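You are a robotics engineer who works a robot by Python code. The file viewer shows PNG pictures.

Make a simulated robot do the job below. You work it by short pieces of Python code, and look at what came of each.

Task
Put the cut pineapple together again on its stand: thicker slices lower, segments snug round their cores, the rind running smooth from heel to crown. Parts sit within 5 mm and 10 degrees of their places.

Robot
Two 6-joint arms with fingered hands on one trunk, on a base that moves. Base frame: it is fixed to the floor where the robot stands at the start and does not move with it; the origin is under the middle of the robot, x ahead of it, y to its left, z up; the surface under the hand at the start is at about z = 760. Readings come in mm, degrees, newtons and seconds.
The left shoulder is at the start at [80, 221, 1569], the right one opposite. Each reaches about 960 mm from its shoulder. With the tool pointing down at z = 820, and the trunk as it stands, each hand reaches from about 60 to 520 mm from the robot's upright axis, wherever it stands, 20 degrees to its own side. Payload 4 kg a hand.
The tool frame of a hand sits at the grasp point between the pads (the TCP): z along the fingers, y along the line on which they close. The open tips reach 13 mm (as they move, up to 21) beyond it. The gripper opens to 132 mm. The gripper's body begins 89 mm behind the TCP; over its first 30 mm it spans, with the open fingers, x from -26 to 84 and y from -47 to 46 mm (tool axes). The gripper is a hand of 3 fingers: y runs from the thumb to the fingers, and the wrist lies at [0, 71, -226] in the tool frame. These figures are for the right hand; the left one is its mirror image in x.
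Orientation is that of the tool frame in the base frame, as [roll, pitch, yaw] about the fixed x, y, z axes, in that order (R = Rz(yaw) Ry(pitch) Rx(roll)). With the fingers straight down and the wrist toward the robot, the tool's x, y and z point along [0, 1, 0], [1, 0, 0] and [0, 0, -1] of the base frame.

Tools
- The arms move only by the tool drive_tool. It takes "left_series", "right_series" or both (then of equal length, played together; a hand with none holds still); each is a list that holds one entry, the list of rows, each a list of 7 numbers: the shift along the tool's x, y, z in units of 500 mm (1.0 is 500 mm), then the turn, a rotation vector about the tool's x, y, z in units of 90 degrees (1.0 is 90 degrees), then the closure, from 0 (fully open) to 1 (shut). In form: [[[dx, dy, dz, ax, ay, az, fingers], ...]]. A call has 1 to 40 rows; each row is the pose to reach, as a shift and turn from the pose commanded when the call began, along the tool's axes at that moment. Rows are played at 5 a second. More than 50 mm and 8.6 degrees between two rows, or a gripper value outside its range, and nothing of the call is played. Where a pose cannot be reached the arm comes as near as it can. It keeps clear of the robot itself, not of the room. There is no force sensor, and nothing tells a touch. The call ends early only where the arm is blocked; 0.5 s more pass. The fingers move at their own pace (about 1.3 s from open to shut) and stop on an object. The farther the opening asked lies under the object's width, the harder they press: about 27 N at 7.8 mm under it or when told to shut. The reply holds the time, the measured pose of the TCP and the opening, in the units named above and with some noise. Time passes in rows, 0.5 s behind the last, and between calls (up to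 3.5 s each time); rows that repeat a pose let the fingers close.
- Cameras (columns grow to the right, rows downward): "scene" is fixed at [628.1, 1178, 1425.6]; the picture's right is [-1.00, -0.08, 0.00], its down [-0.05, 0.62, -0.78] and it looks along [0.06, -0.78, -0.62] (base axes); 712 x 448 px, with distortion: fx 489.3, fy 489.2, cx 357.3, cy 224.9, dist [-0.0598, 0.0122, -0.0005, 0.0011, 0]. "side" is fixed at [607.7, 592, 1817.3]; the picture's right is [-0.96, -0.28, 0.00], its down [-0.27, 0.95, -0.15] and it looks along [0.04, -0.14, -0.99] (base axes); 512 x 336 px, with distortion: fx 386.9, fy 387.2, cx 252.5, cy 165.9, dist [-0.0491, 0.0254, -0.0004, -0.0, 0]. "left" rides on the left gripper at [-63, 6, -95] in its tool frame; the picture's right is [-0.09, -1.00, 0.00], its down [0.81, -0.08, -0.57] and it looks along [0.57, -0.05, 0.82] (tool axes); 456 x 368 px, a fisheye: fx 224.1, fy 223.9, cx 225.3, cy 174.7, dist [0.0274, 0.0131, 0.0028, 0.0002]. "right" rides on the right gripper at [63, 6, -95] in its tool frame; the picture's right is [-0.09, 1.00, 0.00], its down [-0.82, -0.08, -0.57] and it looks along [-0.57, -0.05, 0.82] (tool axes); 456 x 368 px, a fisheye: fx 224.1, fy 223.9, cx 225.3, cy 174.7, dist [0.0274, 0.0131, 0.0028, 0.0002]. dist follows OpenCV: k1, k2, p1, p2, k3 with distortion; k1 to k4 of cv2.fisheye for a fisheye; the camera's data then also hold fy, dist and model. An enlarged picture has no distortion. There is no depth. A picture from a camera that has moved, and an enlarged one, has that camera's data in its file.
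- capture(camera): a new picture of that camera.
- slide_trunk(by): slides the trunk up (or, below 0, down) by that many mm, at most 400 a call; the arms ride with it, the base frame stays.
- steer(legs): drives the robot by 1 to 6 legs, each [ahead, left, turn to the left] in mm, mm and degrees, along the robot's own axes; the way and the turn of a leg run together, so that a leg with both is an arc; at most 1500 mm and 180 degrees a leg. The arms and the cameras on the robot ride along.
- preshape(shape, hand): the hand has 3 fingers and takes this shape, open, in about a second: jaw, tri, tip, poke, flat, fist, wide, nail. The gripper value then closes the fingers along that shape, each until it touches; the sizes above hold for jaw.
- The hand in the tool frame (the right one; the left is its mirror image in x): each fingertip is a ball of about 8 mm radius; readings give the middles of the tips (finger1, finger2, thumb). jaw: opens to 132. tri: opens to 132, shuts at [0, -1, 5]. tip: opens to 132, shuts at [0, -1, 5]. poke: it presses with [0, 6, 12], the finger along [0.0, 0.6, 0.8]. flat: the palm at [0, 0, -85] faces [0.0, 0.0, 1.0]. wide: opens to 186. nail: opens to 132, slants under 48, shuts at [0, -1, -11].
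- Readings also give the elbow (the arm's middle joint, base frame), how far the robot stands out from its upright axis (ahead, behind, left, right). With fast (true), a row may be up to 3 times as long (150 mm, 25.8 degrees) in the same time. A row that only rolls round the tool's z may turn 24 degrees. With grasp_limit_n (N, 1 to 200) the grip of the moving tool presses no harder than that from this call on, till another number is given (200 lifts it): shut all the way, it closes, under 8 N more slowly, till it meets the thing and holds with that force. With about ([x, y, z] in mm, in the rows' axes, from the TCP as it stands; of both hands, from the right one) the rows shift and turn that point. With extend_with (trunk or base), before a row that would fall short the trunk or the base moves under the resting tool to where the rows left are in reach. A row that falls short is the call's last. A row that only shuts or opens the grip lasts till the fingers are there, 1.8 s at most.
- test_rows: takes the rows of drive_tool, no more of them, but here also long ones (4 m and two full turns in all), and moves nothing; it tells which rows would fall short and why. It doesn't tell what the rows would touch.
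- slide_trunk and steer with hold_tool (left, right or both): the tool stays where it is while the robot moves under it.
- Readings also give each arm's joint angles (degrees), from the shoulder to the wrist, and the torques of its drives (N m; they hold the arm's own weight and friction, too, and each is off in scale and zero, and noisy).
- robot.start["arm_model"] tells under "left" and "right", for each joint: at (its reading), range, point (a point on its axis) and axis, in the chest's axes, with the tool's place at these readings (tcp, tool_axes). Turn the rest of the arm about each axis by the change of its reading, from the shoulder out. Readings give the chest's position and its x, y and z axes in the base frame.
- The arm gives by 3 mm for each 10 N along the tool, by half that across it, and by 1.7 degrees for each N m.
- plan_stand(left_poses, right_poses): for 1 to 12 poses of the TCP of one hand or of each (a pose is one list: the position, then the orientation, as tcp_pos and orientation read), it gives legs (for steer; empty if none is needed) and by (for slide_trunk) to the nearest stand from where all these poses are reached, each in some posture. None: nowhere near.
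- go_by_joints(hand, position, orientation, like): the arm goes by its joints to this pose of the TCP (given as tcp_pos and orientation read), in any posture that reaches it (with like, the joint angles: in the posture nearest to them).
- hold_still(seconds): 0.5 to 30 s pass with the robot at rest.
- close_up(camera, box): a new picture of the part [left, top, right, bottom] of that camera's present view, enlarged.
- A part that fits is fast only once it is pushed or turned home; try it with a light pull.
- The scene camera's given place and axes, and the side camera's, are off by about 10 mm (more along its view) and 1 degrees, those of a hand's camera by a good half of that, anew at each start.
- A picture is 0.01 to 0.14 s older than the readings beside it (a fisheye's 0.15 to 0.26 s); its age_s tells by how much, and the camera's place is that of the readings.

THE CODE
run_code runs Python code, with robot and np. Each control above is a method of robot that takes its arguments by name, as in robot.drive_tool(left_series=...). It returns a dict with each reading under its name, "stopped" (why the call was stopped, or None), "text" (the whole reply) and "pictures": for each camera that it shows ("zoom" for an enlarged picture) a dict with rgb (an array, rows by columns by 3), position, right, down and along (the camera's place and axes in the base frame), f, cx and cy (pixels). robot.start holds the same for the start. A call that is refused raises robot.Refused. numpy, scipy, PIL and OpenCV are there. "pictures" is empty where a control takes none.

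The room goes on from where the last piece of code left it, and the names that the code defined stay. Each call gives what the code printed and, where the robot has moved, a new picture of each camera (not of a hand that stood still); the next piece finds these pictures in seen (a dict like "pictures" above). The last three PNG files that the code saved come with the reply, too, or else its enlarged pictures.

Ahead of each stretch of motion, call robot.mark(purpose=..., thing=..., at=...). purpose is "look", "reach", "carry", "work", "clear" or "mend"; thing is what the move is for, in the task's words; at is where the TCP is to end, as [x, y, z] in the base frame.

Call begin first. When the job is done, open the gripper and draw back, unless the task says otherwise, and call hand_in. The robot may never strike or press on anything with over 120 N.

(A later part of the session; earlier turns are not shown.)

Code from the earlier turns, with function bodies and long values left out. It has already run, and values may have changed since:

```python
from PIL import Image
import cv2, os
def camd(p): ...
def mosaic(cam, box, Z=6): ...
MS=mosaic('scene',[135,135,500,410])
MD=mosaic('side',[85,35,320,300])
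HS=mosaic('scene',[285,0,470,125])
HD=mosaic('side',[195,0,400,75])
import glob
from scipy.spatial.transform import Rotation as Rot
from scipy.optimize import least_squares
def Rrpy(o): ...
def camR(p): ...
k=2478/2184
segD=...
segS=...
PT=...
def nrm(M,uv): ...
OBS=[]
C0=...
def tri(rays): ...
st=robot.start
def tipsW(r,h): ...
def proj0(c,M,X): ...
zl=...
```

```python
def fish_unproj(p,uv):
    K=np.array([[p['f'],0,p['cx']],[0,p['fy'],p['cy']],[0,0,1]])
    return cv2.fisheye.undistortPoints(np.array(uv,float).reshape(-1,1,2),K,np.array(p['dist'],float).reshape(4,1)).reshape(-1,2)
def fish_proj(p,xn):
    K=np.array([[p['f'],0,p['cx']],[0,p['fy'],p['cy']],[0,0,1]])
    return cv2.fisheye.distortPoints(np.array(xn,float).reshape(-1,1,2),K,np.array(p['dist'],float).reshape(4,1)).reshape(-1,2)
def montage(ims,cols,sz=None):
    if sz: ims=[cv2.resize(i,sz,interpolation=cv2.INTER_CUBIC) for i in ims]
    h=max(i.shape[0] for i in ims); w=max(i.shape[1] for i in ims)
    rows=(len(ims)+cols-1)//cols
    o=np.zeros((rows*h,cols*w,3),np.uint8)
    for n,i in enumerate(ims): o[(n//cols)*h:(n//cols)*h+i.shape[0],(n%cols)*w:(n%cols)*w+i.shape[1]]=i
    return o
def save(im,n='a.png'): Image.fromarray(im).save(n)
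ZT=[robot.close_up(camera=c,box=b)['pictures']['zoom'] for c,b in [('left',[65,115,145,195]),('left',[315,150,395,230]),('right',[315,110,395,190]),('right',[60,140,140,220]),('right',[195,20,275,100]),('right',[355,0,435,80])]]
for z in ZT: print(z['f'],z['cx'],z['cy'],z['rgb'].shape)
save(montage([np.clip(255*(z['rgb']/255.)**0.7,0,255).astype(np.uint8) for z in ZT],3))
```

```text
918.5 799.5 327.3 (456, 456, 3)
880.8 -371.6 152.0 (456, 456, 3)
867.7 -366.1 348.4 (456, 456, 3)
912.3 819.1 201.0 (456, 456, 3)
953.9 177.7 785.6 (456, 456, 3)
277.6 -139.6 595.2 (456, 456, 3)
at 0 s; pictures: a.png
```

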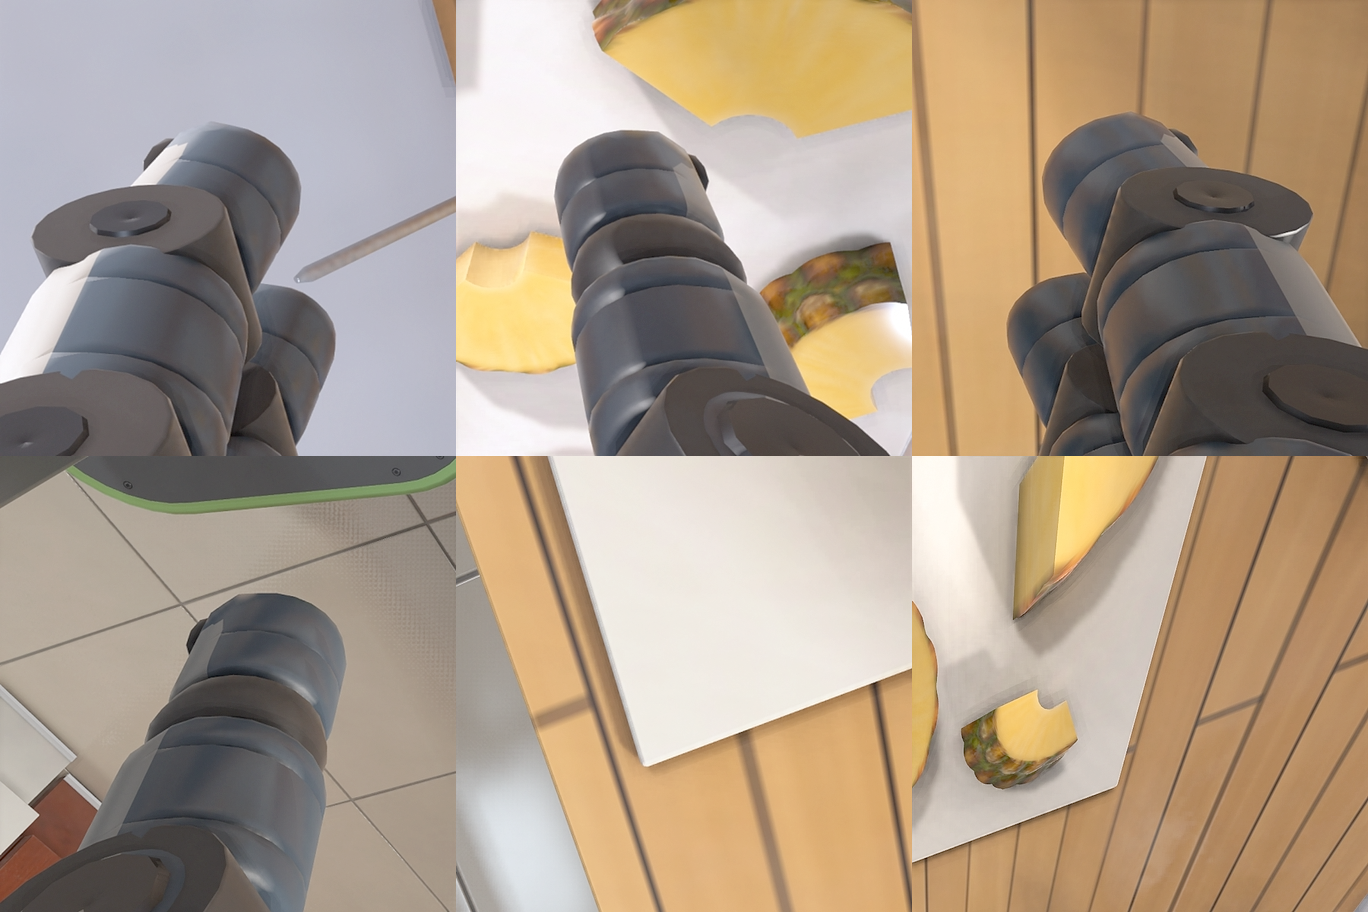

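```python
# nominal hand mounts (tool frame)
MOUNT={}
for h in ('left','right'):
    p=st['pictures'][h]; Rt=Rrpy(st[h+'_orientation']); t=np.array(st[h+'_tcp_pos'])
    MOUNT[h]=(Rt.T@(p['position']-t),Rt.T@camR(p)); print(h,MOUNT[h])
# shots: name -> (cam, nominal pos, nominal R)
SHOT={'scene':('scene',)+C0['scene'],'side':('side',)+C0['side'],
      'L0':('left',np.array(st['pictures']['left']['position']),camR(st['pictures']['left'])),
      'R0':('right',np.array(st['pictures']['right']['position']),camR(st['pictures']['right']))}
OB=[(n,c,x,1.2/ (MS if c=='scene' else MD)['f']) for n,c,x in OBS]
def add(n,s,M,uv,sig=1.0): OB.append((n,s,nrm(M,uv),sig/M['f']))
for n,uv in dict(tip=(71,333),base=(257.5,244),cap=(252.5,433),c1=(308.5,410)).items(): add(n,'L0',zl[0],uv,1)
for n,uv in dict(b1=(33,279),b2=(353,208),s2_0=(189,285),s2_1=(197,331),s2_2=(186,352),s2_3=(149,380)).items(): add(n,'L0',zl[1],uv,1.5)
for n,uv in dict(heel=(84,220),c1=(101.5,104.5),cap=(56.5,123.5),c3=(156.5,269),b3=(206,276)).items(): add(n,'L0',zl[2],uv,1)
add('tip','L0',ZT[0],(297,279),1.5)
add('b2','R0',ZT[4],(191,307),2); add('t1','R0',ZT[4],(81,268),3)
for n,uv in dict(b1=(204,329),s1_0=(165,282),s1_1=(154,244),s1_2=(124,233),s1_3=(84,253)).items(): add(n,'R0',ZT[5],uv,1.5)
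KN=[]  # known world points: (X, shot, xn, sig)
def nomtips(h): return np.array([[-12,74,5],[12,74,5],[0,-75,4.4]]) if h=='left' else np.array([[12,74,5],[-12,74,5],[0,-75,4.4]])
TL=np.array(st['left_tcp_pos'])+nomtips('left')@Rrpy(st['left_orientation']).T
TR=np.array(st['right_tcp_pos'])+nomtips('right')@Rrpy(st['right_orientation']).T
def addk(X,s,M,uv,sig): KN.append((X,s,nrm(M,uv),sig/M['f']))
addk(TL[0],'L0',ZT[0],(230,193),4);addk(TL[1],'L0',ZT[0],(277,342),4);addk(TL[2],'L0',ZT[1],(170,195),4)
addk(TR[0],'R0',ZT[2],(201,182),4);addk(TR[1],'R0',ZT[2],(153,331),4);addk(TR[2],'R0',ZT[3],(276,203),4)
addk(TL[1],'scene',HS,(115,459),2.5);addk(TL[2],'scene',HS,(501,660),2.5);addk(TR[0],'scene',HS,(587,501),2.5);addk(TR[2],'scene',HS,(961,504),2.5)
addk(TL[1],'side',HD,(88,186),3);addk(TL[2],'side',HD,(452,344),3)
CAMS=['scene','side','left','right']
CP={c:np.zeros(6) for c in CAMS}
def campose(cam,p,R,cp=None):
    d=(cp or CP)[cam]
    return p+R@d[:3], R@Rot.from_rotvec(np.radians(d[3:])).as_matrix()
def runBA(verbose=True):
    names=sorted({o[0] for o in OB}); idx={n:i for i,n in enumerate(names)}
    X0=np.array([tri([(lambda pr:(pr[0],pr[1]@np.r_[x,1]))(campose(*SHOT[s])) for m,s,x,_ in OB if m==n]) for n in names])
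    hs=[s for s in SHOT if s not in ('scene','side')]
    def unpack(v):
        cp={c:v[6*i:6*i+6] for i,c in enumerate(CAMS)}
        sp={s:v[24+6*i:30+6*i] for i,s in enumerate(hs)}
        X=v[24+6*len(hs):].reshape(-1,3); return cp,sp,X
    def res(v,split=False):
        cp,sp,X=unpack(v); P={}
        for s in SHOT:
            p,R=campose(*SHOT[s],cp=cp)
            if s in sp: p=p+sp[s][:3]; R=Rot.from_rotvec(np.radians(sp[s][3:])).as_matrix()@R
            P[s]=(p,R)
        r1=[];r2=[];r3=[]
        for n,s,x,sg in OB:
            y=(X[idx[n]]-P[s][0])@P[s][1]; r1.append((y[:2]/y[2]-x)/sg)
        for Xk,s,x,sg in KN:
            p,R=P[s] if s in('scene','side') else campose(*SHOT[s],cp=cp)
            y=(Xk-p)@R; r2.append((y[:2]/y[2]-x)/sg)
        for c in CAMS:
            f=1 if c in('scene','side') else .55
            r3+=list(cp[c]/(np.array([8,8,14,.8,.8,.8])*f))
        for s in hs: r3+=list(sp[s]/np.array([.4,.4,.4,.12,.12,.12]))
        zb=[X[idx[b],2] for b in('b1','b2','b3','b4')]; r3+=list((np.array(zb)-np.mean(zb))/.3)
        r3+=list((X[idx['tip'],:2]-X[idx['base'],:2])/.3)
        if split: return r1,r2,r3
        return np.r_[np.ravel(r1),np.ravel(r2),r3]
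    v0=np.r_[np.concatenate([CP[c] for c in CAMS]),np.zeros(6*len(hs)),X0.ravel()]
    s=least_squares(res,v0,loss='soft_l1',f_scale=1.5)
    cp,sp,X=unpack(s.x)
    for c in CAMS: CP[c]=cp[c].copy()
    r1,r2,r3=res(s.x,True)
    if verbose:
        print(cp,sp); print('big',[(o[0],o[1],r.round(1)) for o,r in zip(OB,r1) if np.abs(r).max()>1.8]); print(np.array(r2).T)
        cov=np.linalg.inv(s.jac.T@s.jac); sd=np.sqrt(np.diag(cov)); print('sd tip',sd[24+6*len(hs):].reshape(-1,3)[idx['tip']])
    return {n:X[idx[n]] for n in names}
XP=runBA()
for n in ['b1','b2','b3','b4','tc','t1','t4','t5','t6','tip','base','heel','cap','c1','c2','c3','c4']: print(n,XP[n])
for i in range(1,13): print(i,np.array([XP[f's{i}_{j}'][2] for j in range(4)]))
```

```text
left (array([-62.47,   6.22, -92.85]), array([[-0.1 ,  0.81,  0.57],
       [-1.  , -0.08, -0.06],
       [ 0.  , -0.58,  0.82]]))
right (array([ 61.58,   4.33, -94.52]), array([[-0.09, -0.82, -0.57],
       [ 1.  , -0.07, -0.05],
       [-0.  , -0.57,  0.82]]))
{'scene': array([ -0.03, -13.51,  -9.92,   0.02,   1.23,  -0.14]), 'side': array([ 6.52,  2.29, -4.84, -0.14,  0.36, -0.04]), 'left': array([-2.78, -4.26, -6.31,  0.05, -0.09, -0.47]), 'right': array([ 1.92, -0.71, -5.25, -0.22, -0.35,  0.16])} {'L0': array([ 0.09,  0.1 , -0.19, -0.02, -0.02,  0.02]), 'R0': array([-0.2 , -0.1 ,  0.15, -0.04,  0.08, -0.04])}
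big [('t1', 'side', array([-1.9, -0.3])), ('s2_3', 'side', array([ 2.8, -0.2])), ('s4_0', 'side', array([1.9, 0.4])), ('s5_3', 'side', array([-2.4, -0.3])), ('s8_3', 'side', array([-3.5, -0.5])), ('s9_0', 'side', array([1.9, 0.4])), ('s2_3', 'L0', array([-0.7,  2.1]))]
[[ 0.   -0.62  0.55 -0.11  0.26  0.6  -0.16  1.28 -1.1   1.06 -0.19  0.09]
 [-1.12  1.18  0.1  -0.63  0.73 -0.71 -0.5  -0.75  1.25  0.67 -0.1  -0.13]]
sd tip [1.13 1.24 0.87]
b1 [868.59 133.13 767.13]
b2 [569.7   63.61 767.04]
b3 [728.77 733.38 767.2 ]
b4 [429.21 663.63 767.06]
tc [382.83 737.1  761.15]
t1 [536.38  76.97 760.84]
t4 [1074.78  201.78  761.38]
t5 [995.32 183.67 761.14]
t6 [914.94 164.29 760.5 ]
tip [964.79 343.29 962.73]
base [964.87 343.3  782.83]
heel [922.69 733.03 788.37]
cap [975.24 568.58 782.23]
c1 [898.94 489.89 792.15]
c2 [822.98 652.7  788.18]
c3 [793.06 734.64 796.42]
c4 [479.59 718.96 784.1 ]
1 [790.44 790.58 790.09 790.08]
2 [801.27 801.42 802.45 803.01]
3 [799.28 801.06 799.7  801.79]
4 [796.68 797.82 797.81 796.5 ]
5 [793.96 792.9  793.97 795.72]
6 [796.82 796.86 796.06 800.54]
7 [788.06 788.48 789.24 791.26]
8 [798.18 797.3  797.1  798.96]
9 [792.32 794.2  793.94 791.94]
10 [790.3  789.74 790.17 789.34]
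11 [799.19 802.05 802.41 803.44]
12 [794.8  793.91 793.62 793.37]
at 0 s; pictures: none, as the robot has not moved
```

```python
for i in range(3):
    r=robot.capture(camera='left'); print(r.keys(), r['text'], r['pictures']['left']['position'], r['pictures']['left']['along'])
r=robot.test_rows(left_series=[[[0,0,0.01,0,0,0,0]]]); print(r)
import inspect
print([a for a in dir(robot) if not a.startswith('_')])
```

```text
dict_keys(['stopped', 'text', 'taken', 'pictures']) taken [ 688.6  159.  1123.9] [ 0.34  0.57 -0.74]
dict_keys(['stopped', 'text', 'taken', 'pictures']) taken [ 688.6  159.  1123.9] [ 0.34  0.57 -0.74]
dict_keys(['stopped', 'text', 'taken', 'pictures']) taken [ 688.6  159.  1123.9] [ 0.34  0.57 -0.74]
{'stopped': None, 'text': 'every row is in reach\nleft fingertips at the last pose, as now bent (base frame): [[797.0, 209.0, 1066.0], [797.0, 233.0, 1066.0], [665.0, 221.0, 996.0]]', 'every row is in reach': '', 'left fingertips at the last pose, as now bent (base frame)': [[797.0, 209.0, 1066.0], [797.0, 233.0, 1066.0], [665.0, 221.0, 996.0]], 'pictures': {}}
['Refused', 'start']
at 0 s; pictures: scene, side
```

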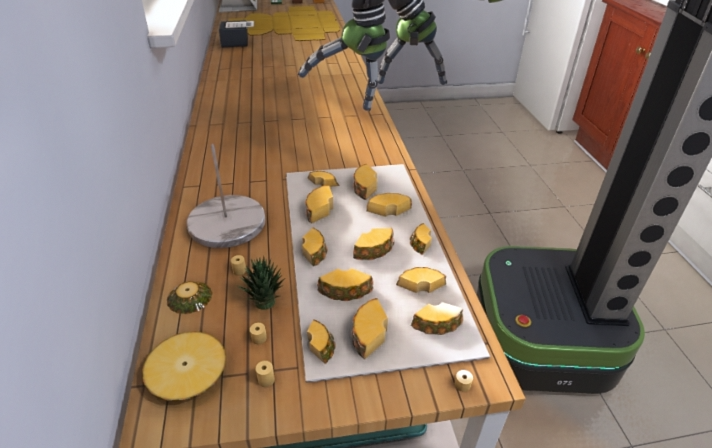

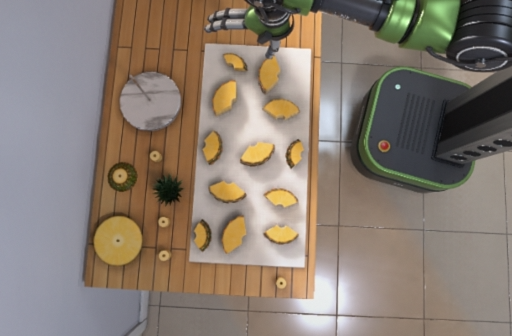

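```python
from scipy.ndimage import map_coordinates, gaussian_filter
def view(M,cam):
    p,R=campose(cam,np.array(M['position'],float),camR(M))
    return dict(img=M['rgb'],p=p,R=R,f=M['f'],c=np.array([M['cx'],M['cy']]),cam=cam)
def pj(V,X):
    y=(np.asarray(X,float)-V['p'])@V['R']; return y[...,:2]/y[...,2:]*V['f']+V['c']
def ray(V,uv): 
    d=V['R']@np.r_[(np.array(uv)-V['c'])/V['f'],1]; return V['p'],d/np.linalg.norm(d)
def onz(V,uv,z):
    o,d=ray(V,uv); return o+d*(z-o[2])/d[2]
VS=view(MS,'scene');VD=view(MD,'side')
def smooth(V):
    if 'sm' not in V: V['sm']=gaussian_filter(V['img'].astype(np.float32),(0.9,0.9,0))
    return V['sm']
def edgefit(fn,p0,views,ranges=(6,3,2),prior=None,ming=2.5,vis=None):
    # fn(p,V)-> list of Nx3 polylines
    p=np.array(p0,float)
    for rg in ranges:
        D=[]
        for V in views:
            sm=smooth(V); cs=fn(p,V)
            if not cs: D.append(None); continue
            U=[pj(V,c) for c in cs]; T=[np.gradient(u,axis=0) for u in U]
            U=np.vstack(U);T=np.vstack(T);N=np.c_[-T[:,1],T[:,0]];N/=np.linalg.norm(N,axis=1)[:,None]+1e-9
            s=np.arange(-rg-1,rg+1.01,.25); Q=U[:,None]+s[None,:,None]*N[:,None]
            I=np.stack([map_coordinates(sm[...,c],[Q[...,1],Q[...,0]],order=1,mode='nearest') for c in range(3)],-1)
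            G=np.linalg.norm(I[:,8:]-I[:,:-8],axis=-1)/2; ss=s[4:-4]
            j=(G*np.exp(-.5*(ss/(1.5*rg))**2)).argmax(1); ok=(G[np.arange(len(j)),j]>ming)&(j>0)&(j<len(ss)-1)
            ok&=(U[:,0]>3)&(U[:,1]>3)&(U[:,0]<sm.shape[1]-4)&(U[:,1]<sm.shape[0]-4)
            if vis is not None: ok&=vis(V,U,I)
            D.append((U+ss[j][:,None]*N,N,ok))
        pc=p.copy()
        def res(q):
            r=[]
            for V,d in zip(views,D):
                if d is None: continue
                U=np.vstack([pj(V,c) for c in fn(q,V)]); r.append((((U-d[0])*d[1]).sum(1))[d[2]])
            if prior is not None: r.append(np.atleast_1d(prior(q)))
            r.append((q-pc)*1e-2)
            return np.concatenate(r)
        so=least_squares(res,p,loss='cauchy',f_scale=.8); p=so.x
    return p,np.median(np.abs(so.fun)),len(so.fun)
def arc(c,r,a0,a1,z,n=30):
    a=np.radians(np.linspace(a0,a1,n)); return np.c_[c[0]+r*np.cos(a),c[1]+r*np.sin(a),np.full(n,z)]
def dirv(a): return np.array([np.cos(np.radians(a)),np.sin(np.radians(a)),0])
def radl(c,a,r0,r1,z,n=20): return np.r_[c[:2],z]+np.linspace(r0,r1,n)[:,None]*dirv(a)
def segtop(p,V=None):
    x,y,yaw,ha,z,R,r=p; c=np.array([x,y])
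    return [radl(c,yaw-ha,r+2,R-3,z),radl(c,yaw+ha,r+2,R-3,z),arc(c,r,yaw-ha+10,yaw+ha-10,z,12),arc(c,R,yaw-ha+3,yaw+ha-3,z,30)]
SEG={}
for i in range(1,13):
    P=np.array([XP[f's{i}_{j}'] for j in range(4)]); z=P[1:3,2].mean()
    P=np.array([onz(VD,u,z) for u in segD[i]])
    d0=P[0]-P[1];d1=P[3]-P[2];d0/=np.linalg.norm(d0);d1/=np.linalg.norm(d1)
    c=tri([(P[1],d0),(P[2],d1)]); b=d0+d1; yaw=np.degrees(np.arctan2(b[1],b[0]))
    p0=[c[0],c[1],yaw,np.degrees(np.arccos(d0@d1))/2,z,(np.linalg.norm(P[0]-c)+np.linalg.norm(P[3]-c))/2-1,14]
    p,e,n=edgefit(segtop,p0,[VS,VD],ranges=(5,3,2)); SEG[i]=p; print(i,p,'th',round(p[4]-767.1,1),round(e,2),n)
def circ2(p,V=None): return [arc(p[:2],p[3],0,354,p[2],60),arc(p[:2],p[4],0,345,p[2],24)]
CIR={}
for n,R in dict(c1=13.5,c2=13.5,c3=13.5,c4=13.5,heel=64,cap=20).items():
    p,e,m=edgefit(circ2,np.r_[XP[n],R,4.2],[VS,VD],ranges=(4,3,2)); CIR[n]=p; print(n,p,'h',round(p[2]-761,1),round(e,2),m)
def overlay(V,curves,pad=25,sc=1,col=(255,0,0),box=None):
    U=np.vstack([pj(V,c) for c in curves]); lo=np.maximum(U.min(0)-pad,0).astype(int); hi=(U.max(0)+pad).astype(int)
    if box is not None: lo=np.array(box[:2]);hi=np.array(box[2:])
    im=V['img'][lo[1]:hi[1],lo[0]:hi[0]]; im=cv2.resize(im,None,fx=sc,fy=sc,interpolation=cv2.INTER_CUBIC).copy()
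    for u in U: cv2.circle(im,tuple(np.round(((u-lo+.5)*sc-.5)*16).astype(int)),12,col,-1,cv2.LINE_AA,4)
    return im
save(montage([overlay(VS,segtop(SEG[i]),pad=60) for i in (1,3,4,8,9,11)],3))
```

```text
1 [ 777.71  193.45 -106.17   59.05  791.01   40.77   14.15] th 23.9 0.56 165
2 [629.19 177.24   3.18  58.39 801.15  64.06  13.63] th 34.1 0.25 162
3 [729.28 289.43 -14.92  58.52 801.41  64.11  13.65] th 34.3 0.28 156
4 [598.15 300.08 -78.56  58.41 797.5   57.82  13.71] th 30.4 0.2 163
5 [ 788.37  425.89 -173.98   58.43  793.69   50.16   13.67] th 26.6 0.17 165
6 [655.64 379.9  130.12  58.55 797.53  58.72  13.65] th 30.4 0.21 146
7 [507.8  374.01   2.07  58.58 789.66  39.92  13.6 ] th 22.6 0.27 169
8 [687.87 494.7   97.04  58.49 797.62  57.18  13.71] th 30.5 0.19 164
9 [536.34 534.91 -84.15  58.73 794.28  51.96  13.68] th 27.2 0.35 167
10 [ 740.99  666.38 -162.52   58.66  790.15   39.81   13.57] th 23.0 0.22 168
11 [597.36 635.6   -7.74  58.45 801.77  61.89  13.57] th 34.7 0.3 168
12 [520.49 566.7  103.15  58.49 793.47  50.32  13.71] th 26.4 0.28 165
c1 [898.94 489.87 791.81  12.98   4.1 ] h 30.8 0.03 172
c2 [823.06 652.7  788.18  13.01   4.1 ] h 27.2 0.24 171
c3 [793.22 734.55 796.36  12.98   4.11] h 35.4 0.24 171
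c4 [479.72 718.83 783.89  12.98   4.07] h 22.9 0.03 173
heel [923.22 732.76 787.75  64.46   4.1 ] h 26.8 0.52 164
cap [975.51 568.41 781.98  20.1    4.09] h 21.0 0.24 172
at 0 s; pictures: a.png
```

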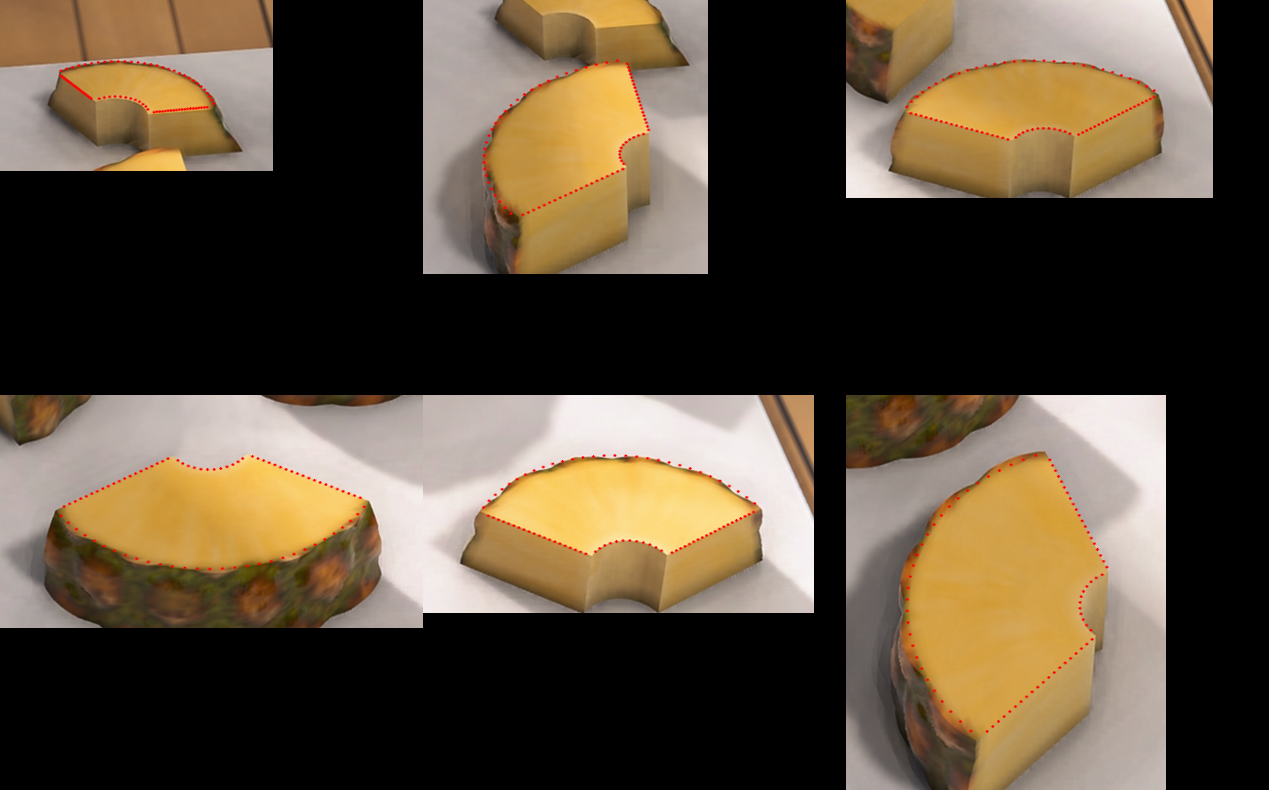

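```python
def sample(V,X):
    U=pj(V,X).astype(np.float32); return cv2.remap(V['img'],U[...,0],U[...,1],cv2.INTER_CUBIC)
def rect_top(V,p,s=3.2):
    a,b=np.meshgrid(np.arange(-68,68,1/s),np.arange(72,-2,-1/s))
    X=np.r_[p[:2],p[4]]+b[...,None]*dirv(p[2])+a[...,None]*dirv(p[2]-90)
    return sample(V,X)
LAY={1:[2,3,11],2:[4,6,8],3:[5,9,12],4:[1,7,10]}
save(montage([rect_top(VD,SEG[i]) for l in LAY for i in LAY[l]],3))
RB={1:64.5,2:63.5,3:59,4:52};RT={1:63.5,2:59,3:52,4:41}
def unwrap(V,p,l,s=4):
    a,t=np.meshgrid(np.linspace(-60,60,480),np.linspace(1.1,-.1,150))
    R=RB[l]+(RT[l]-RB[l])*t+4*t*(1-t)*1.5; an=np.radians(p[2]+a)
    X=np.stack([p[0]+R*np.cos(an),p[1]+R*np.sin(an),767.1+t*(p[4]-767.1)],-1)
    return np.clip(255*(sample(V,X)/255.)**.7,0,255).astype(np.uint8)
save(montage([unwrap(VS,SEG[i],l) for l in (4,3,2,1) for i in LAY[l]],3),'b.png')
```

```text
at 0 s; pictures: a.png, b.png
```

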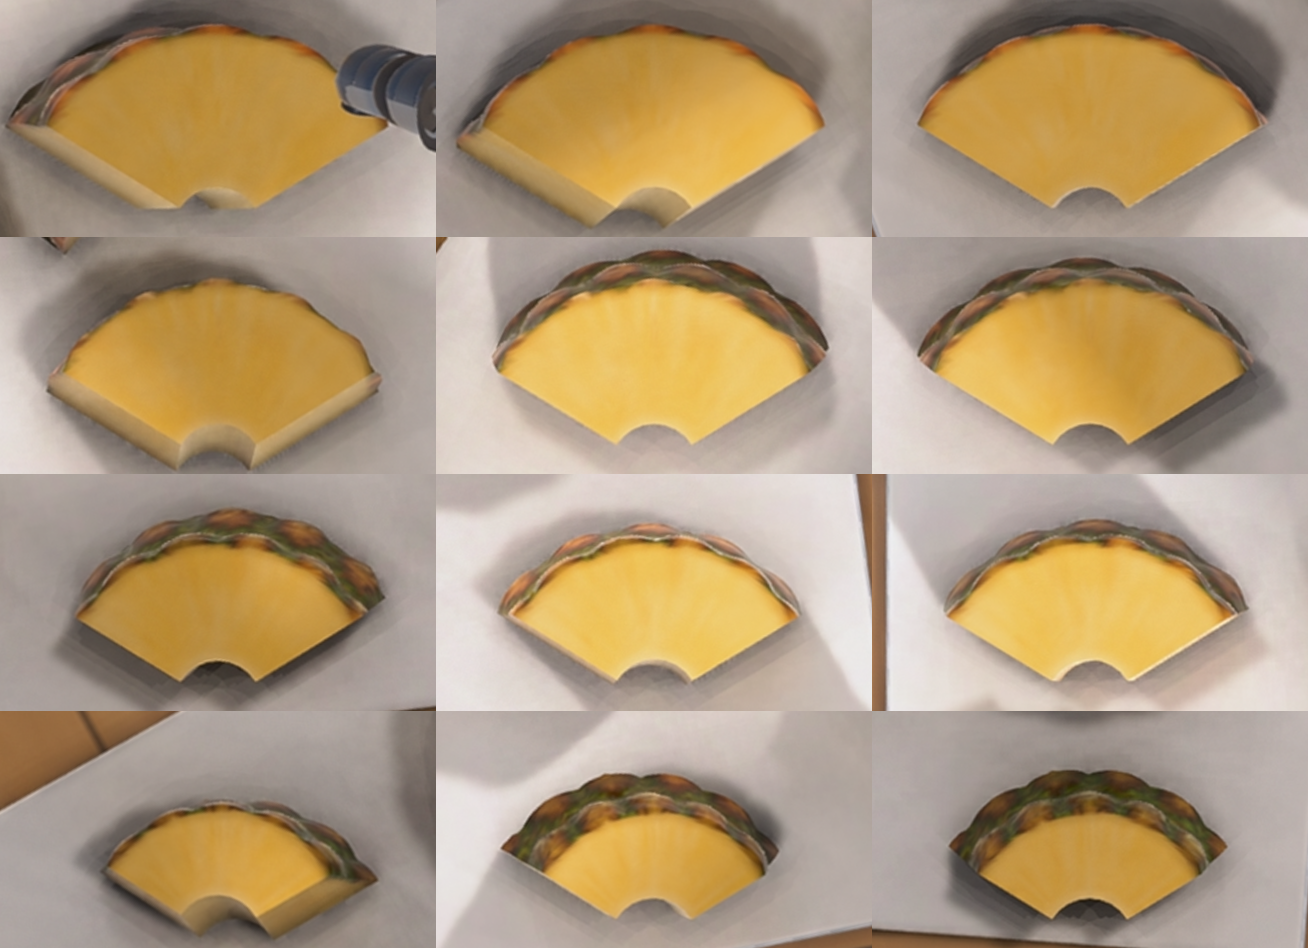

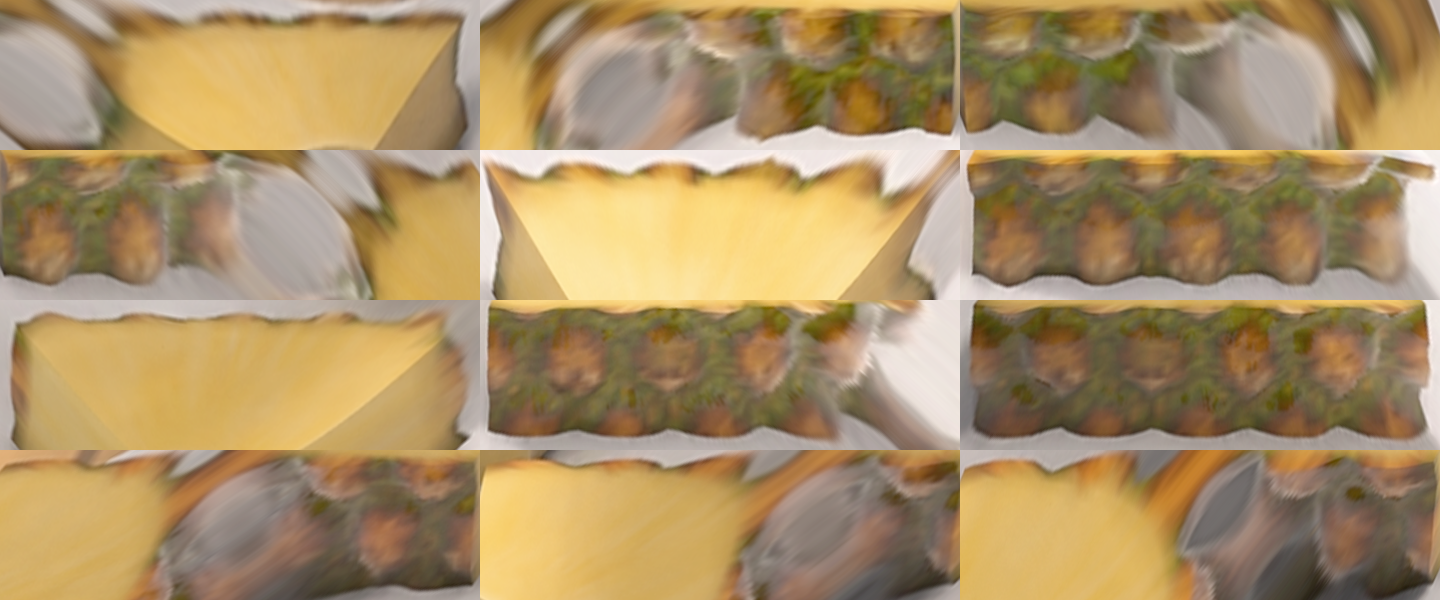

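```python
VHS=view(HS,'scene');VHD=view(HD,'side')
RL=Rrpy(st['left_orientation']);PL=np.array(st['left_tcp_pos']);RR=Rrpy(st['right_orientation']);PR=np.array(st['right_tcp_pos'])
def onplane(V,uv,P,n):
    o,d=ray(V,uv); return o+d*((P-o)@n)/(d@n)
print('box centre L',(tri([ray(VHS,(490,270)),ray(VHD,(425,238))])-PL)@RL)
for nme,uv,x in [('MCP',(713,263),20),('PIP',(631,374),22),('DIP',(597,456),21),('tip',(587,501),12),('tB',(876,270),0),('tP',(938,378),10),('tD',(953,456),0),('ttip',(961,504),0),('box',(787,243),75)]:
    print('R',nme,(onplane(VHS,uv,PR+RR[:,0]*x,RR[:,0])-PR)@RR)
for nme,uv,x in [('MCP',(362,282),18),('PIP',(222,351),22),('DIP',(147,416),21),('tip',(115,459),12),('tB',(528,376),0),('tP',(537,523),10),('tD',(516,606),0),('ttip',(501,660),0),('fl1',(417,70),0),('fl2',(606,35),0),('fl3',(440,160),0),('fl4',(617,125),0),('ring',(642,215),0),('bk',(350,225),0),('th',(622,290),0)]:
    print('L',nme,(onplane(VHS,uv,PL+RL[:,0]*x,RL[:,0])-PL)@RL)
A0=13.1
EU=dirv(A0);EV=dirv(A0+90)
def uv_(X): return np.array([X[:2]@EU[:2],X[:2]@EV[:2]])
for uv in [(177,5),(100,720),(3,1525)]: print('table back',uv_(onz(VD,uv,761)))
for uv in [(1437,10),(1396,1599)]: print('table front',uv_(onz(VD,uv,761)))
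for n in ['tip','heel','cap','c1','c2','c3','c4','b1','b3','b4']: print(n,uv_(XP[n]))
for i in SEG: print(i,uv_(SEG[i][:2]+35*dirv(SEG[i][2])[:2]),round(SEG[i][2]-A0))
a=robot.close_up(camera='scene',box=[232,252,296,314])['pictures']['zoom']
b=robot.close_up(camera='side',box=[145,168,192,212])['pictures']['zoom']
c=robot.close_up(camera='left',box=[195,205,250,260])['pictures']['zoom']
d=robot.close_up(camera='scene',box=[100,0,330,140])['pictures']['zoom']
g=lambda z:np.clip(255*(z['rgb']/255.)**.6,0,255).astype(np.uint8)
CRV=[a,b,c]
save(montage([g(a),g(b),g(c),d['rgb']],2))
```

```text
box centre L [  34.07   -0.36 -118.91]
R MCP [ 20.    30.36 -92.35]
R PIP [ 22.    58.4  -50.71]
R DIP [ 21.    69.79 -18.07]
R tip [12.   72.97  3.68]
R tB [ -0.   -31.24 -85.47]
R tP [ 10.   -58.02 -49.25]
R tD [  0.   -68.44 -15.39]
R ttip [ -0.   -73.89   3.77]
R box [  75.      6.56 -117.87]
L MCP [ 18.    30.94 -89.95]
L PIP [ 22.    59.6  -49.03]
L DIP [ 21.    71.15 -17.03]
L tip [12.   73.7   5.32]
L tB [ -0.   -31.91 -85.17]
L tP [ 10.   -58.18 -47.39]
L tD [ -0.   -68.81 -14.33]
L ttip [ -0.   -74.4    5.58]
L fl1 [   0.     45.65 -149.39]
L fl2 [   0.      0.73 -187.54]
L fl3 [  -0.     26.41 -129.76]
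L fl4 [  -0.    -15.88 -166.9 ]
L ring [  -0.    -36.89 -147.77]
L bk [ -0.    41.38 -97.76]
L th [  -0.    -43.75 -124.6 ]
table back [1152.19  -82.71]
table back [1150.5   270.43]
table back [1153.29  631.04]
table front [ 540.49 -113.8 ]
table front [539.52 631.31]
tip [1017.49  115.68]
heel [1064.82  504.82]
cap [1078.73  332.75]
c1 [986.58 273.39]
c2 [949.49 449.19]
c3 [938.93 535.78]
c4 [630.06 591.55]
b1 [876.16 -67.2 ]
b3 [876.03 549.12]
b4 [568.45 549.08]
1 [784.2  -18.38] -119
2 [687.47  23.99] -10
3 [806.8  100.17] -28
4 [649.58 121.71] -92
5 [829.65 240.43] -187
6 [708.78 252.59] 117
7 [613.71 242.48] -11
8 [785.79 360.72] 84
9 [639.2  364.71] -97
10 [837.85 478.42] -176
11 [758.58 471.22] -21
12 [635.36 468.98] 90
at 0 s; pictures: a.png
```

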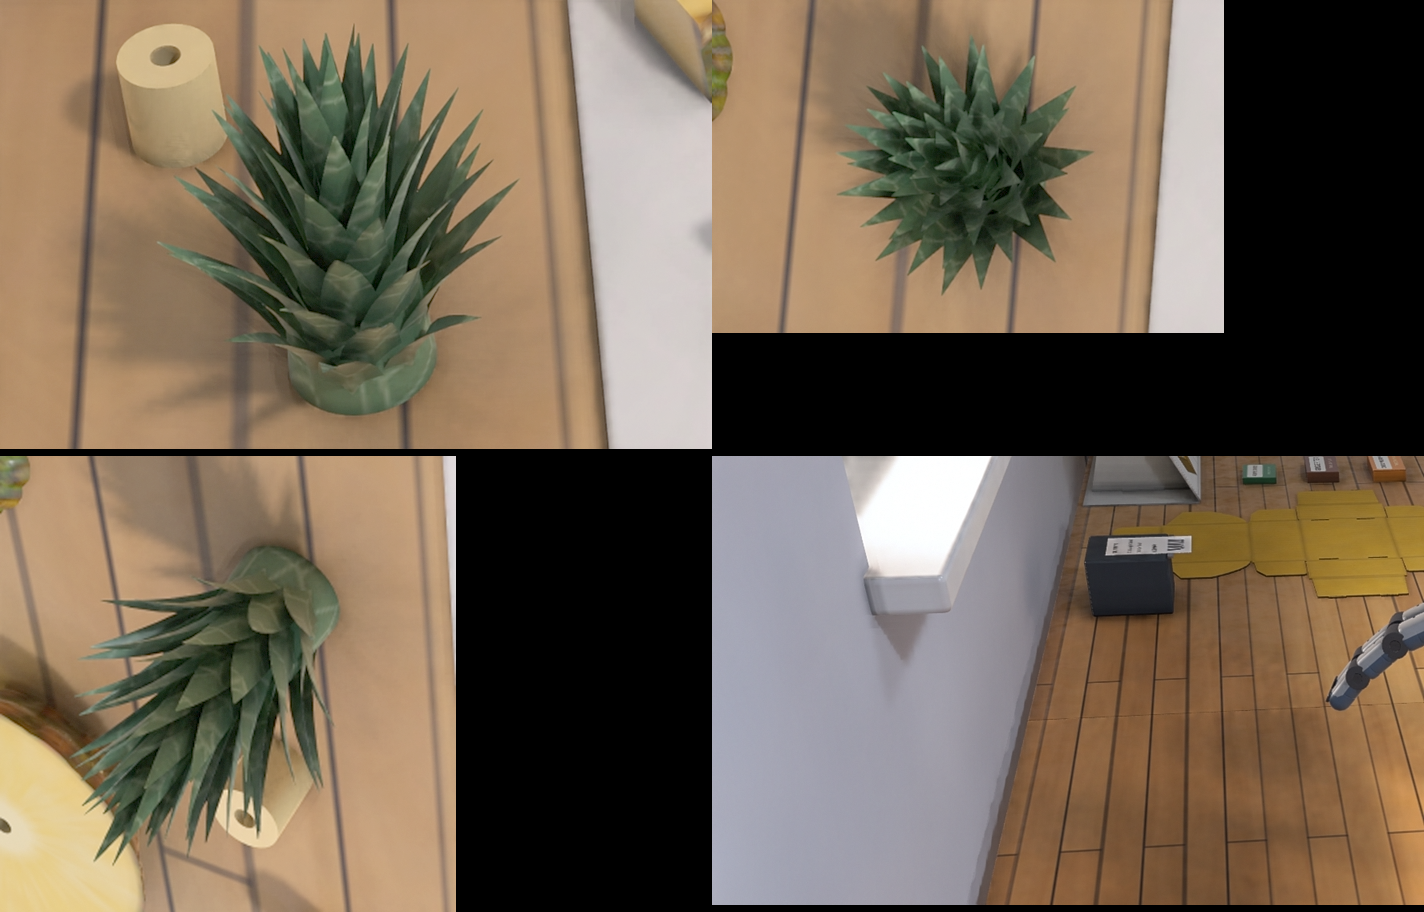

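```python
Vd=view(d,'scene')
for uv in [(164,157),(160,121)]:
    X=onplane(Vd,uv,EU*1165,EU); print('sill at wall',uv_(X),X[2])
vv=uv_(X)[1]
for uv in [(236,155),(229,119)]:
    X=onplane(Vd,uv,EV*vv,EV); print('sill front',uv_(X),X[2])
# crown base circle from scene + left views
Va=view(CRV[0],'scene');Vb=view(CRV[1],'side');Vc=view(CRV[2],'left')
P=np.array([onz(Va,u,761) for u in [(291,385),(305,403),(330,412),(355,414),(385,410),(410,397),(428,381),(436,364)]])
fc=lambda P:least_squares(lambda q:np.linalg.norm(P[:,:2]-q[:2],axis=1)-q[2],np.r_[P[:,:2].mean(0),20]).x
print('crown base',fc(P), fc(np.array([onz(Vc,u,761) for u in [(240,100),(265,90),(290,94),(315,108),(333,130),(339,152),(333,175)]])))
CROWN=fc(P)
for uv in [(354,24),(326,33),(305,38)]:
    X=onplane(Va,uv,np.r_[CROWN[:2],0],np.array([0,1.,0])); print('top',X)
print('uv',uv_(CROWN))
# arm model
AM=st['arm_model']; JI=[0,1,3,4,5,6]
def rodr(a,t):
    K=np.array([[0,-a[2],a[1]],[a[2],0,-a[0]],[-a[1],a[0],0]]); return np.eye(3)+np.sin(t)*K+(1-np.cos(t))*K@K
ARM={}
for h in AM:
    m=AM[h]; ax=np.array(m['axis'])[JI]; ax/=np.linalg.norm(ax,axis=1)[:,None]
    u,s,vt=np.linalg.svd(np.array(m['tool_axes']).T)
    ARM[h]=dict(at=np.array(m['at'])[JI],rng=np.array(m['range'])[JI],pt=np.array(m['point'])[JI],ax=ax,tcp=np.array(m['tcp']),R=u@vt)
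def fk(h,q,full=False):
    A=ARM[h]; R=np.eye(3); t=np.zeros(3); pts=[];axs=[]
    for i in range(6):
        pts.append(R@A['pt'][i]+t); axs.append(R@A['ax'][i])
        Ri=rodr(A['ax'][i],np.radians(q[i]-A['at'][i])); t=t+R@(A['pt'][i]-Ri@A['pt'][i]); R=R@Ri
    if full: return R@A['tcp']+t,R@A['R'],np.array(pts),np.array(axs)
    return R@A['tcp']+t,R@A['R']
for h in ARM:
    p,R,pts,axs=fk(h,np.array([0,0,12.1,0,0,0]),True); print(h,p,R,pts,axs,sep='\n')
```

```text
sill at wall [1165.   -193.73] 1060.6569013909082
sill at wall [1165.  -208.8] 1082.8906058324017
sill front [1114.96 -208.8 ] 1055.3434403236924
sill front [1114.31 -208.8 ] 1082.6411908043324
crown base [831.37 566.45  19.56] [831.18 569.98  19.33]
top [821.16 566.45 878.  ]
top [828.28 566.45 874.58]
top [833.58 566.45 872.56]
uv [938.12 363.28]
left
[ 284.87  220.37 -910.48]
[[ 0.    0.61  0.79]
 [ 1.   -0.    0.  ]
 [ 0.    0.79 -0.61]]
[[  74.1   219.5   104.2 ]
 [  74.4   219.6     0.6 ]
 [ 113.71  219.91 -374.27]
 [  99.93  219.98 -489.32]
 [ 149.53  220.2  -716.51]
 [ 164.42  220.2  -784.9 ]]
[[-0.   -0.    1.  ]
 [ 0.   -1.   -0.  ]
 [ 0.   -1.   -0.  ]
 [-0.21 -0.    0.98]
 [ 0.   -1.   -0.  ]
 [-0.21 -0.    0.98]]
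right
[ 284.85 -221.39 -910.88]
[[ 0.    0.61  0.79]
 [ 1.   -0.    0.  ]
 [ 0.    0.79 -0.61]]
[[  74.1  -222.1   103.8 ]
 [  74.37 -222.06    0.2 ]
 [ 113.72 -221.79 -374.63]
 [  99.92 -221.73 -489.7 ]
 [ 149.53 -221.5  -716.91]
 [ 164.43 -221.47 -785.33]]
[[ 0.    0.   -1.  ]
 [ 0.   -1.   -0.  ]
 [ 0.   -1.   -0.  ]
 [ 0.21  0.   -0.98]
 [-0.   -1.   -0.  ]
 [ 0.21  0.   -0.98]]
at 0 s; pictures: none, as the robot has not moved
```

```python
WT={};IKC={}
for h in ARM:
    p,R,pts,axs=fk(h,np.zeros(6),True); WT[h]=R.T@(pts[4]-p)
    IKC[h]=dict(S=pts[1],E=pts[2],W=pts[4],R0=R,axs=axs)
print(WT)
def wrap(a): return (a+180)%360-180
def ik(h,p,R,branch=-1):
    # chest frame; returns q(6) or None, and wrist distance
    c=IKC[h];W=p+R@WT[h]; d=W-c['S']; rho=np.hypot(d[0],d[1]); D=np.linalg.norm(d)
    e=(c['E']-c['S'])[[0,2]];w=(c['W']-c['E'])[[0,2]];L1=np.linalg.norm(e);L2=np.linalg.norm(w)
    cb=(D*D-L1*L1-L2*L2)/(2*L1*L2)
    if abs(cb)>1: return None,D
    b=np.arccos(cb); a1=np.arctan2(d[2],rho)-np.arctan2(L2*np.sin(b),L1+L2*np.cos(b))
    q1=np.degrees(np.arctan2(d[1],d[0]))*np.sign(c['axs'][0][2]); q2=np.degrees(a1-np.arctan2(e[1],e[0])); q3=np.degrees(b-(np.arctan2(w[1],w[0])-np.arctan2(e[1],e[0])))
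    A=c['axs'];R3=rodr(A[0],np.radians(q1))@rodr(A[1],np.radians(q2))@rodr(A[2],np.radians(q3))
    N=R3.T@R@c['R0'].T; z=A[3];y=A[4]-z*(A[4]@z);y=y/np.linalg.norm(y);B=np.c_[np.cross(y,z),y,z];M=B.T@N@B
    s=branch; q5=np.arctan2(s*np.hypot(M[0,2],M[1,2]),M[2,2]); q4=np.arctan2(s*M[1,2],s*M[0,2]); q6=np.arctan2(s*M[2,1],-s*M[2,0])
    return np.r_[q1,q2,q3,np.degrees([q4,q5,q6])],D
for h in ARM:
    q=np.array([10,30,60,40,-80,120.]);print(ik(h,*fk(h,q)))
z1=robot.close_up(camera='side',box=[340,40,500,210])['pictures']['zoom']
z2=robot.close_up(camera='scene',box=[330,230,680,448])['pictures']['zoom']
z3=robot.close_up(camera='scene',box=[155,272,225,320])['pictures']['zoom']
z4=robot.close_up(camera='left',box=[165,180,205,220])['pictures']['zoom']
save(montage([z1['rgb'],z2['rgb'],g(z3),g(z4)],2))
```

```text
{'left': array([  -0.01,   70.74, -225.69]), 'right': array([   0.02,   70.74, -225.68])}
(array([ 10.01,  29.98,  60.03,  40.01, -80.01, 120.  ]), np.float64(659.0344009156665))
(array([  9.96,  29.99,  60.01,  40.  , -79.96, 120.03]), np.float64(659.1314327128058))
at 0 s; pictures: a.png
```

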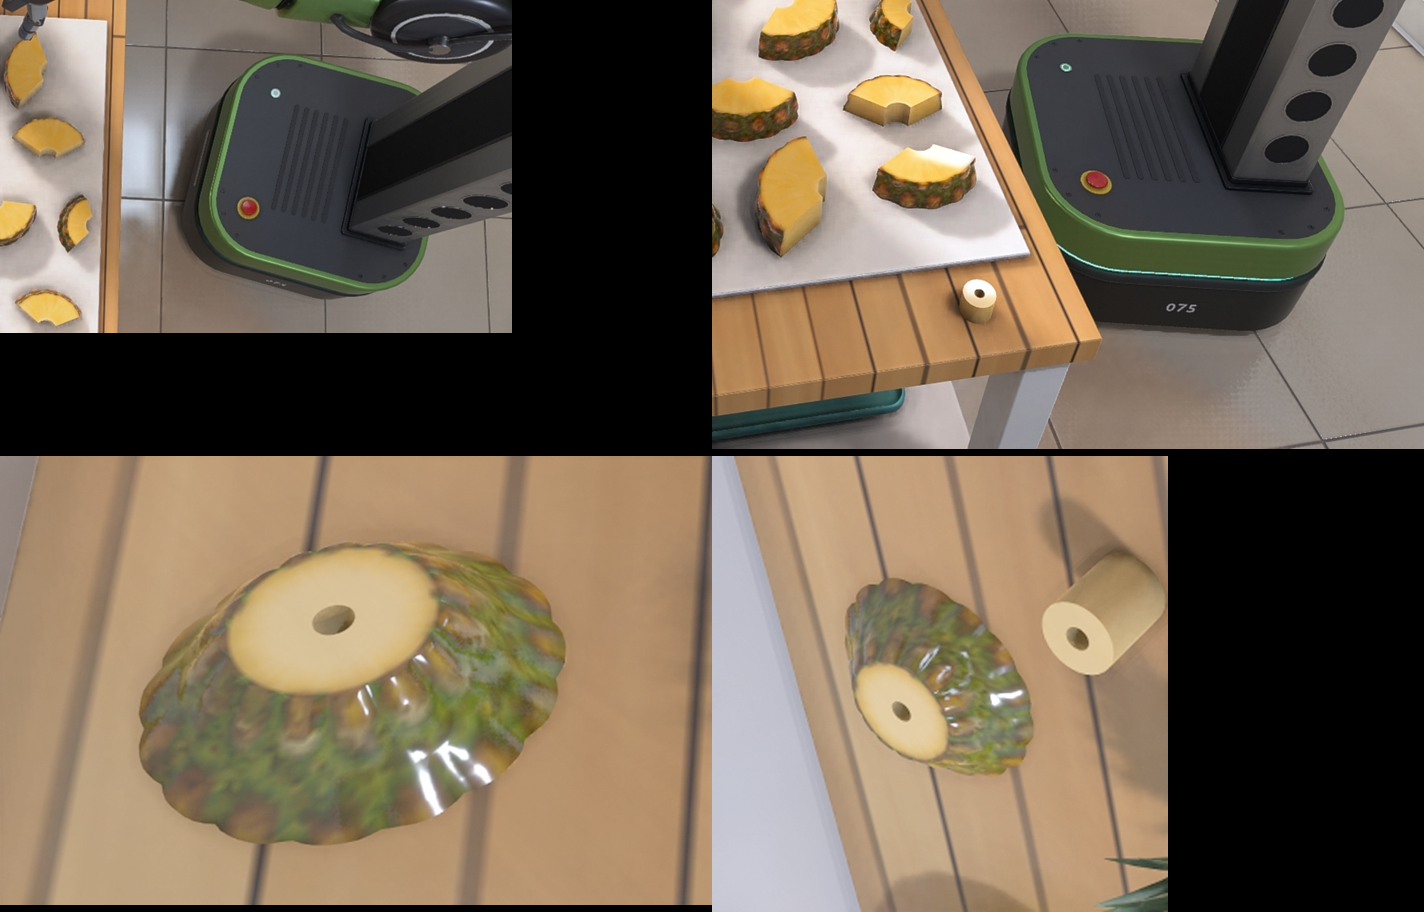

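```python
V1=view(z1,'side');V2=view(z2,'scene')
Lg=tri([ray(V1,(275.5,93)),ray(V2,(1066-712,67))]);print('light',Lg)
for uv in [(205,190),(215,130),(330,62),(380,78),(290,272),(340,288),(425,255)]: print(onz(V1,uv,Lg[2]-5))
for uv in [(1150-712,326),(1250-712,330)]: print('low side',onz(V2,uv,30))
print('low front',onz(V1,(183,215),30),onz(V1,(196,140),30))
for uv in [(1003-712,385),(985-712,448),(1070-712,366)]: 
    print('leg',uv_(onplane(V2,uv,EV*600,EV)))
K=np.array([0,0,1.])
def tdir(a): return dirv(a+A0)
def Rtool(yaz,leanaz=0,lean=0):
    # yaz: table azimuth of tool y; wrist leans toward table azimuth leanaz by lean degrees
    y=tdir(yaz);z=-K;R=np.c_[np.cross(y,z),y,z]
    return rodr(np.cross(K,tdir(leanaz)),np.radians(lean))@R
ROD=XP['tip'].copy()
def chest(B):  # B=(u,v,heading table,z)
    return B[0]*EU+B[1]*EV+5.9*tdir(B[2])+B[3]*K, rodr(K,np.radians(B[2]+A0))
def ikw(h,B,p,R,branch=-1):
    c,Rc=chest(B); q,D=ik(h,Rc.T@(p-c),Rc.T@R,branch); return q,D
def margin(h,B,p,R):
    q,D=ikw(h,B,p,R)
    if q is None: return -(D-715)/2
    rg=ARM[h]['rng']; m=np.minimum(q-rg[:,0],rg[:,1]-q).min()
    c,Rc=chest(B); E=c+Rc@fk(h,q,True)[2][2]
    return min(m,(716-D)/2,abs(q[4])-12,(E[2]-900)/4)
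sg={'right':1,'left':-1}
def B1pose(h,c,yaw,l,z,lean):  # yaw: table azimuth of the bisector
    a=yaw+sg[h]*58.5; w=np.sqrt(((RB[l]+RT[l])/2+8)**2-22**2)
    return np.r_[c[:2],z]+22*tdir(a)+(w-8)/2*tdir(a-sg[h]*90),Rtool(a-sg[h]*90,a,lean)
def Apose(h,c,yaw,l,z,lean): return np.r_[c[:2],z]+(RB[l]+13)/2*tdir(yaw),Rtool(yaw,yaw,lean)
ZB={1:809.6,2:845,3:875.8,4:903};LEAN={1:15,2:12,3:0,4:0}
def evalB(h,B,b3):
    out={}
    for l in LAY:
        pk={i:(margin(h,B,*B1pose(h,SEG[i],SEG[i][2]-A0,l,785,LEAN[l])),margin(h,B,*Apose(h,SEG[i],SEG[i][2]-A0,l,785,LEAN[l]))) for i in LAY[l]}
        out['pick',l]=max(min([pk[j][1]]+[pk[i][0] for i in LAY[l] if i!=j]) for j in LAY[l])
        out['p1',l]=min(margin(h,B,*B1pose(h,ROD,b3+sg[h]*120,l,ZB[l]+20+dz,LEAN[l])) for dz in (0,50))
        out['p2',l]=min(margin(h,B,*B1pose(h,ROD,b3+sg[h]*240,l,ZB[l]+20+dz,LEAN[l])) for dz in (0,50))
        out['p3',l]=min(margin(h,B,*Apose(h,ROD,b3,l,ZB[l]+20+dz,ln)) for dz,ln in ((0,25),(50,LEAN[l])))
    for n,ln,P in [('heel',30,XP['heel']),('c3',24,XP['c3']),('c1',24,XP['c1']),('c4',0,XP['c4']),('cap',0,XP['cap']),('rod',30,np.r_[ROD[:2],990]),('rodlow',30,np.r_[ROD[:2],800]),('rodv',0,np.r_[ROD[:2],1010])]:
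        out[n]=max(margin(h,B,P,Rtool(a-sg[h]*90,a,ln)) for a in range(120,290,30))
    return out
import itertools,time
t0=time.time();RES=[]
for h in ('right','left'):
  for hd,u in ((0,230),(45*sg[h],175),(70*sg[h],205),(90*sg[h],255)):
    best=[]
    for sv in (-50,50,150,250,350):
      v=sv-(74*np.sin(np.radians(hd))-sg[h]*221*np.cos(np.radians(hd)))
      for z in (1250,1330,1410):
        for b3 in (120,150,210,240):
            o=evalB(h,(u,v,hd,z),b3); kk=min(o,key=o.get); best.append((round(o[kk],1),sv,round(v),z,b3,kk))
    best.sort(key=lambda x:-x[0]); print(h,hd,best[:3])
print(time.time()-t0)
```

```text
light [ 156.11 -131.34  262.9 ]
[252.66 121.55 257.9 ]
[263.3  -14.63 257.9 ]
[  54.9  -237.33  257.9 ]
[ -59.25 -231.92  257.9 ]
[ 37.28 244.23 257.9 ]
[-72.   248.08 257.9 ]
[-231.57  128.7   257.9 ]
low side [ 34.54 235.19  30.  ]
low side [-129.09  230.16   30.  ]
low front [239.08 128.91  30.  ] [253.66 -64.86  30.  ]
leg [590.35 600.  ]
leg [588.21 600.  ]
leg [531.64 600.  ]
right 0 [(np.float64(-60.7), 150, 371, 1250, 150, ('p2', 1)), (np.float64(-61.1), 250, 471, 1250, 150, ('p2', 1)), (np.float64(-66.3), 50, 271, 1250, 150, ('p2', 1))]
right 45 [(np.float64(-35.2), 150, 254, 1330, 150, ('p2', 1)), (np.float64(-35.9), 250, 354, 1330, 150, ('p2', 1)), (np.float64(-36.7), -50, 54, 1250, 210, 'heel')]
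right 70 [(np.float64(-27.0), 350, 356, 1330, 150, ('pick', 4)), (np.float64(-28.0), 150, 156, 1410, 150, ('p2', 1)), (np.float64(-28.2), 50, 56, 1330, 120, ('pick', 1))]
right 90 [(np.float64(-18.8), 50, -24, 1410, 210, ('p1', 1)), (np.float64(-22.2), 150, 76, 1410, 210, ('pick', 4)), (np.float64(-22.3), -50, -124, 1330, 120, 'heel')]
left 0 [(np.float64(-60.2), 50, -171, 1250, 210, ('p2', 1)), (np.float64(-63.8), 150, -71, 1250, 210, ('p2', 1)), (np.float64(-66.3), -50, -271, 1250, 210, 'heel')]
left -45 [(np.float64(-35.6), 50, -54, 1330, 210, ('p2', 1)), (np.float64(-38.3), 150, 46, 1250, 120, ('pick', 1)), (np.float64(-38.3), 150, 46, 1250, 150, ('pick', 1))]
left -70 [(np.float64(-26.0), 250, 244, 1330, 150, ('pick', 1)), (np.float64(-26.0), 250, 244, 1330, 210, ('pick', 1)), (np.float64(-29.0), 150, 144, 1330, 120, ('pick', 1))]
left -90 [(np.float64(-33.8), 350, 424, 1330, 120, ('pick', 3)), (np.float64(-33.8), 350, 424, 1330, 150, ('pick', 3)), (np.float64(-33.8), 350, 424, 1330, 210, ('pick', 3))]
16.3076651096344
at 0 s; pictures: none, as the robot has not moved
```

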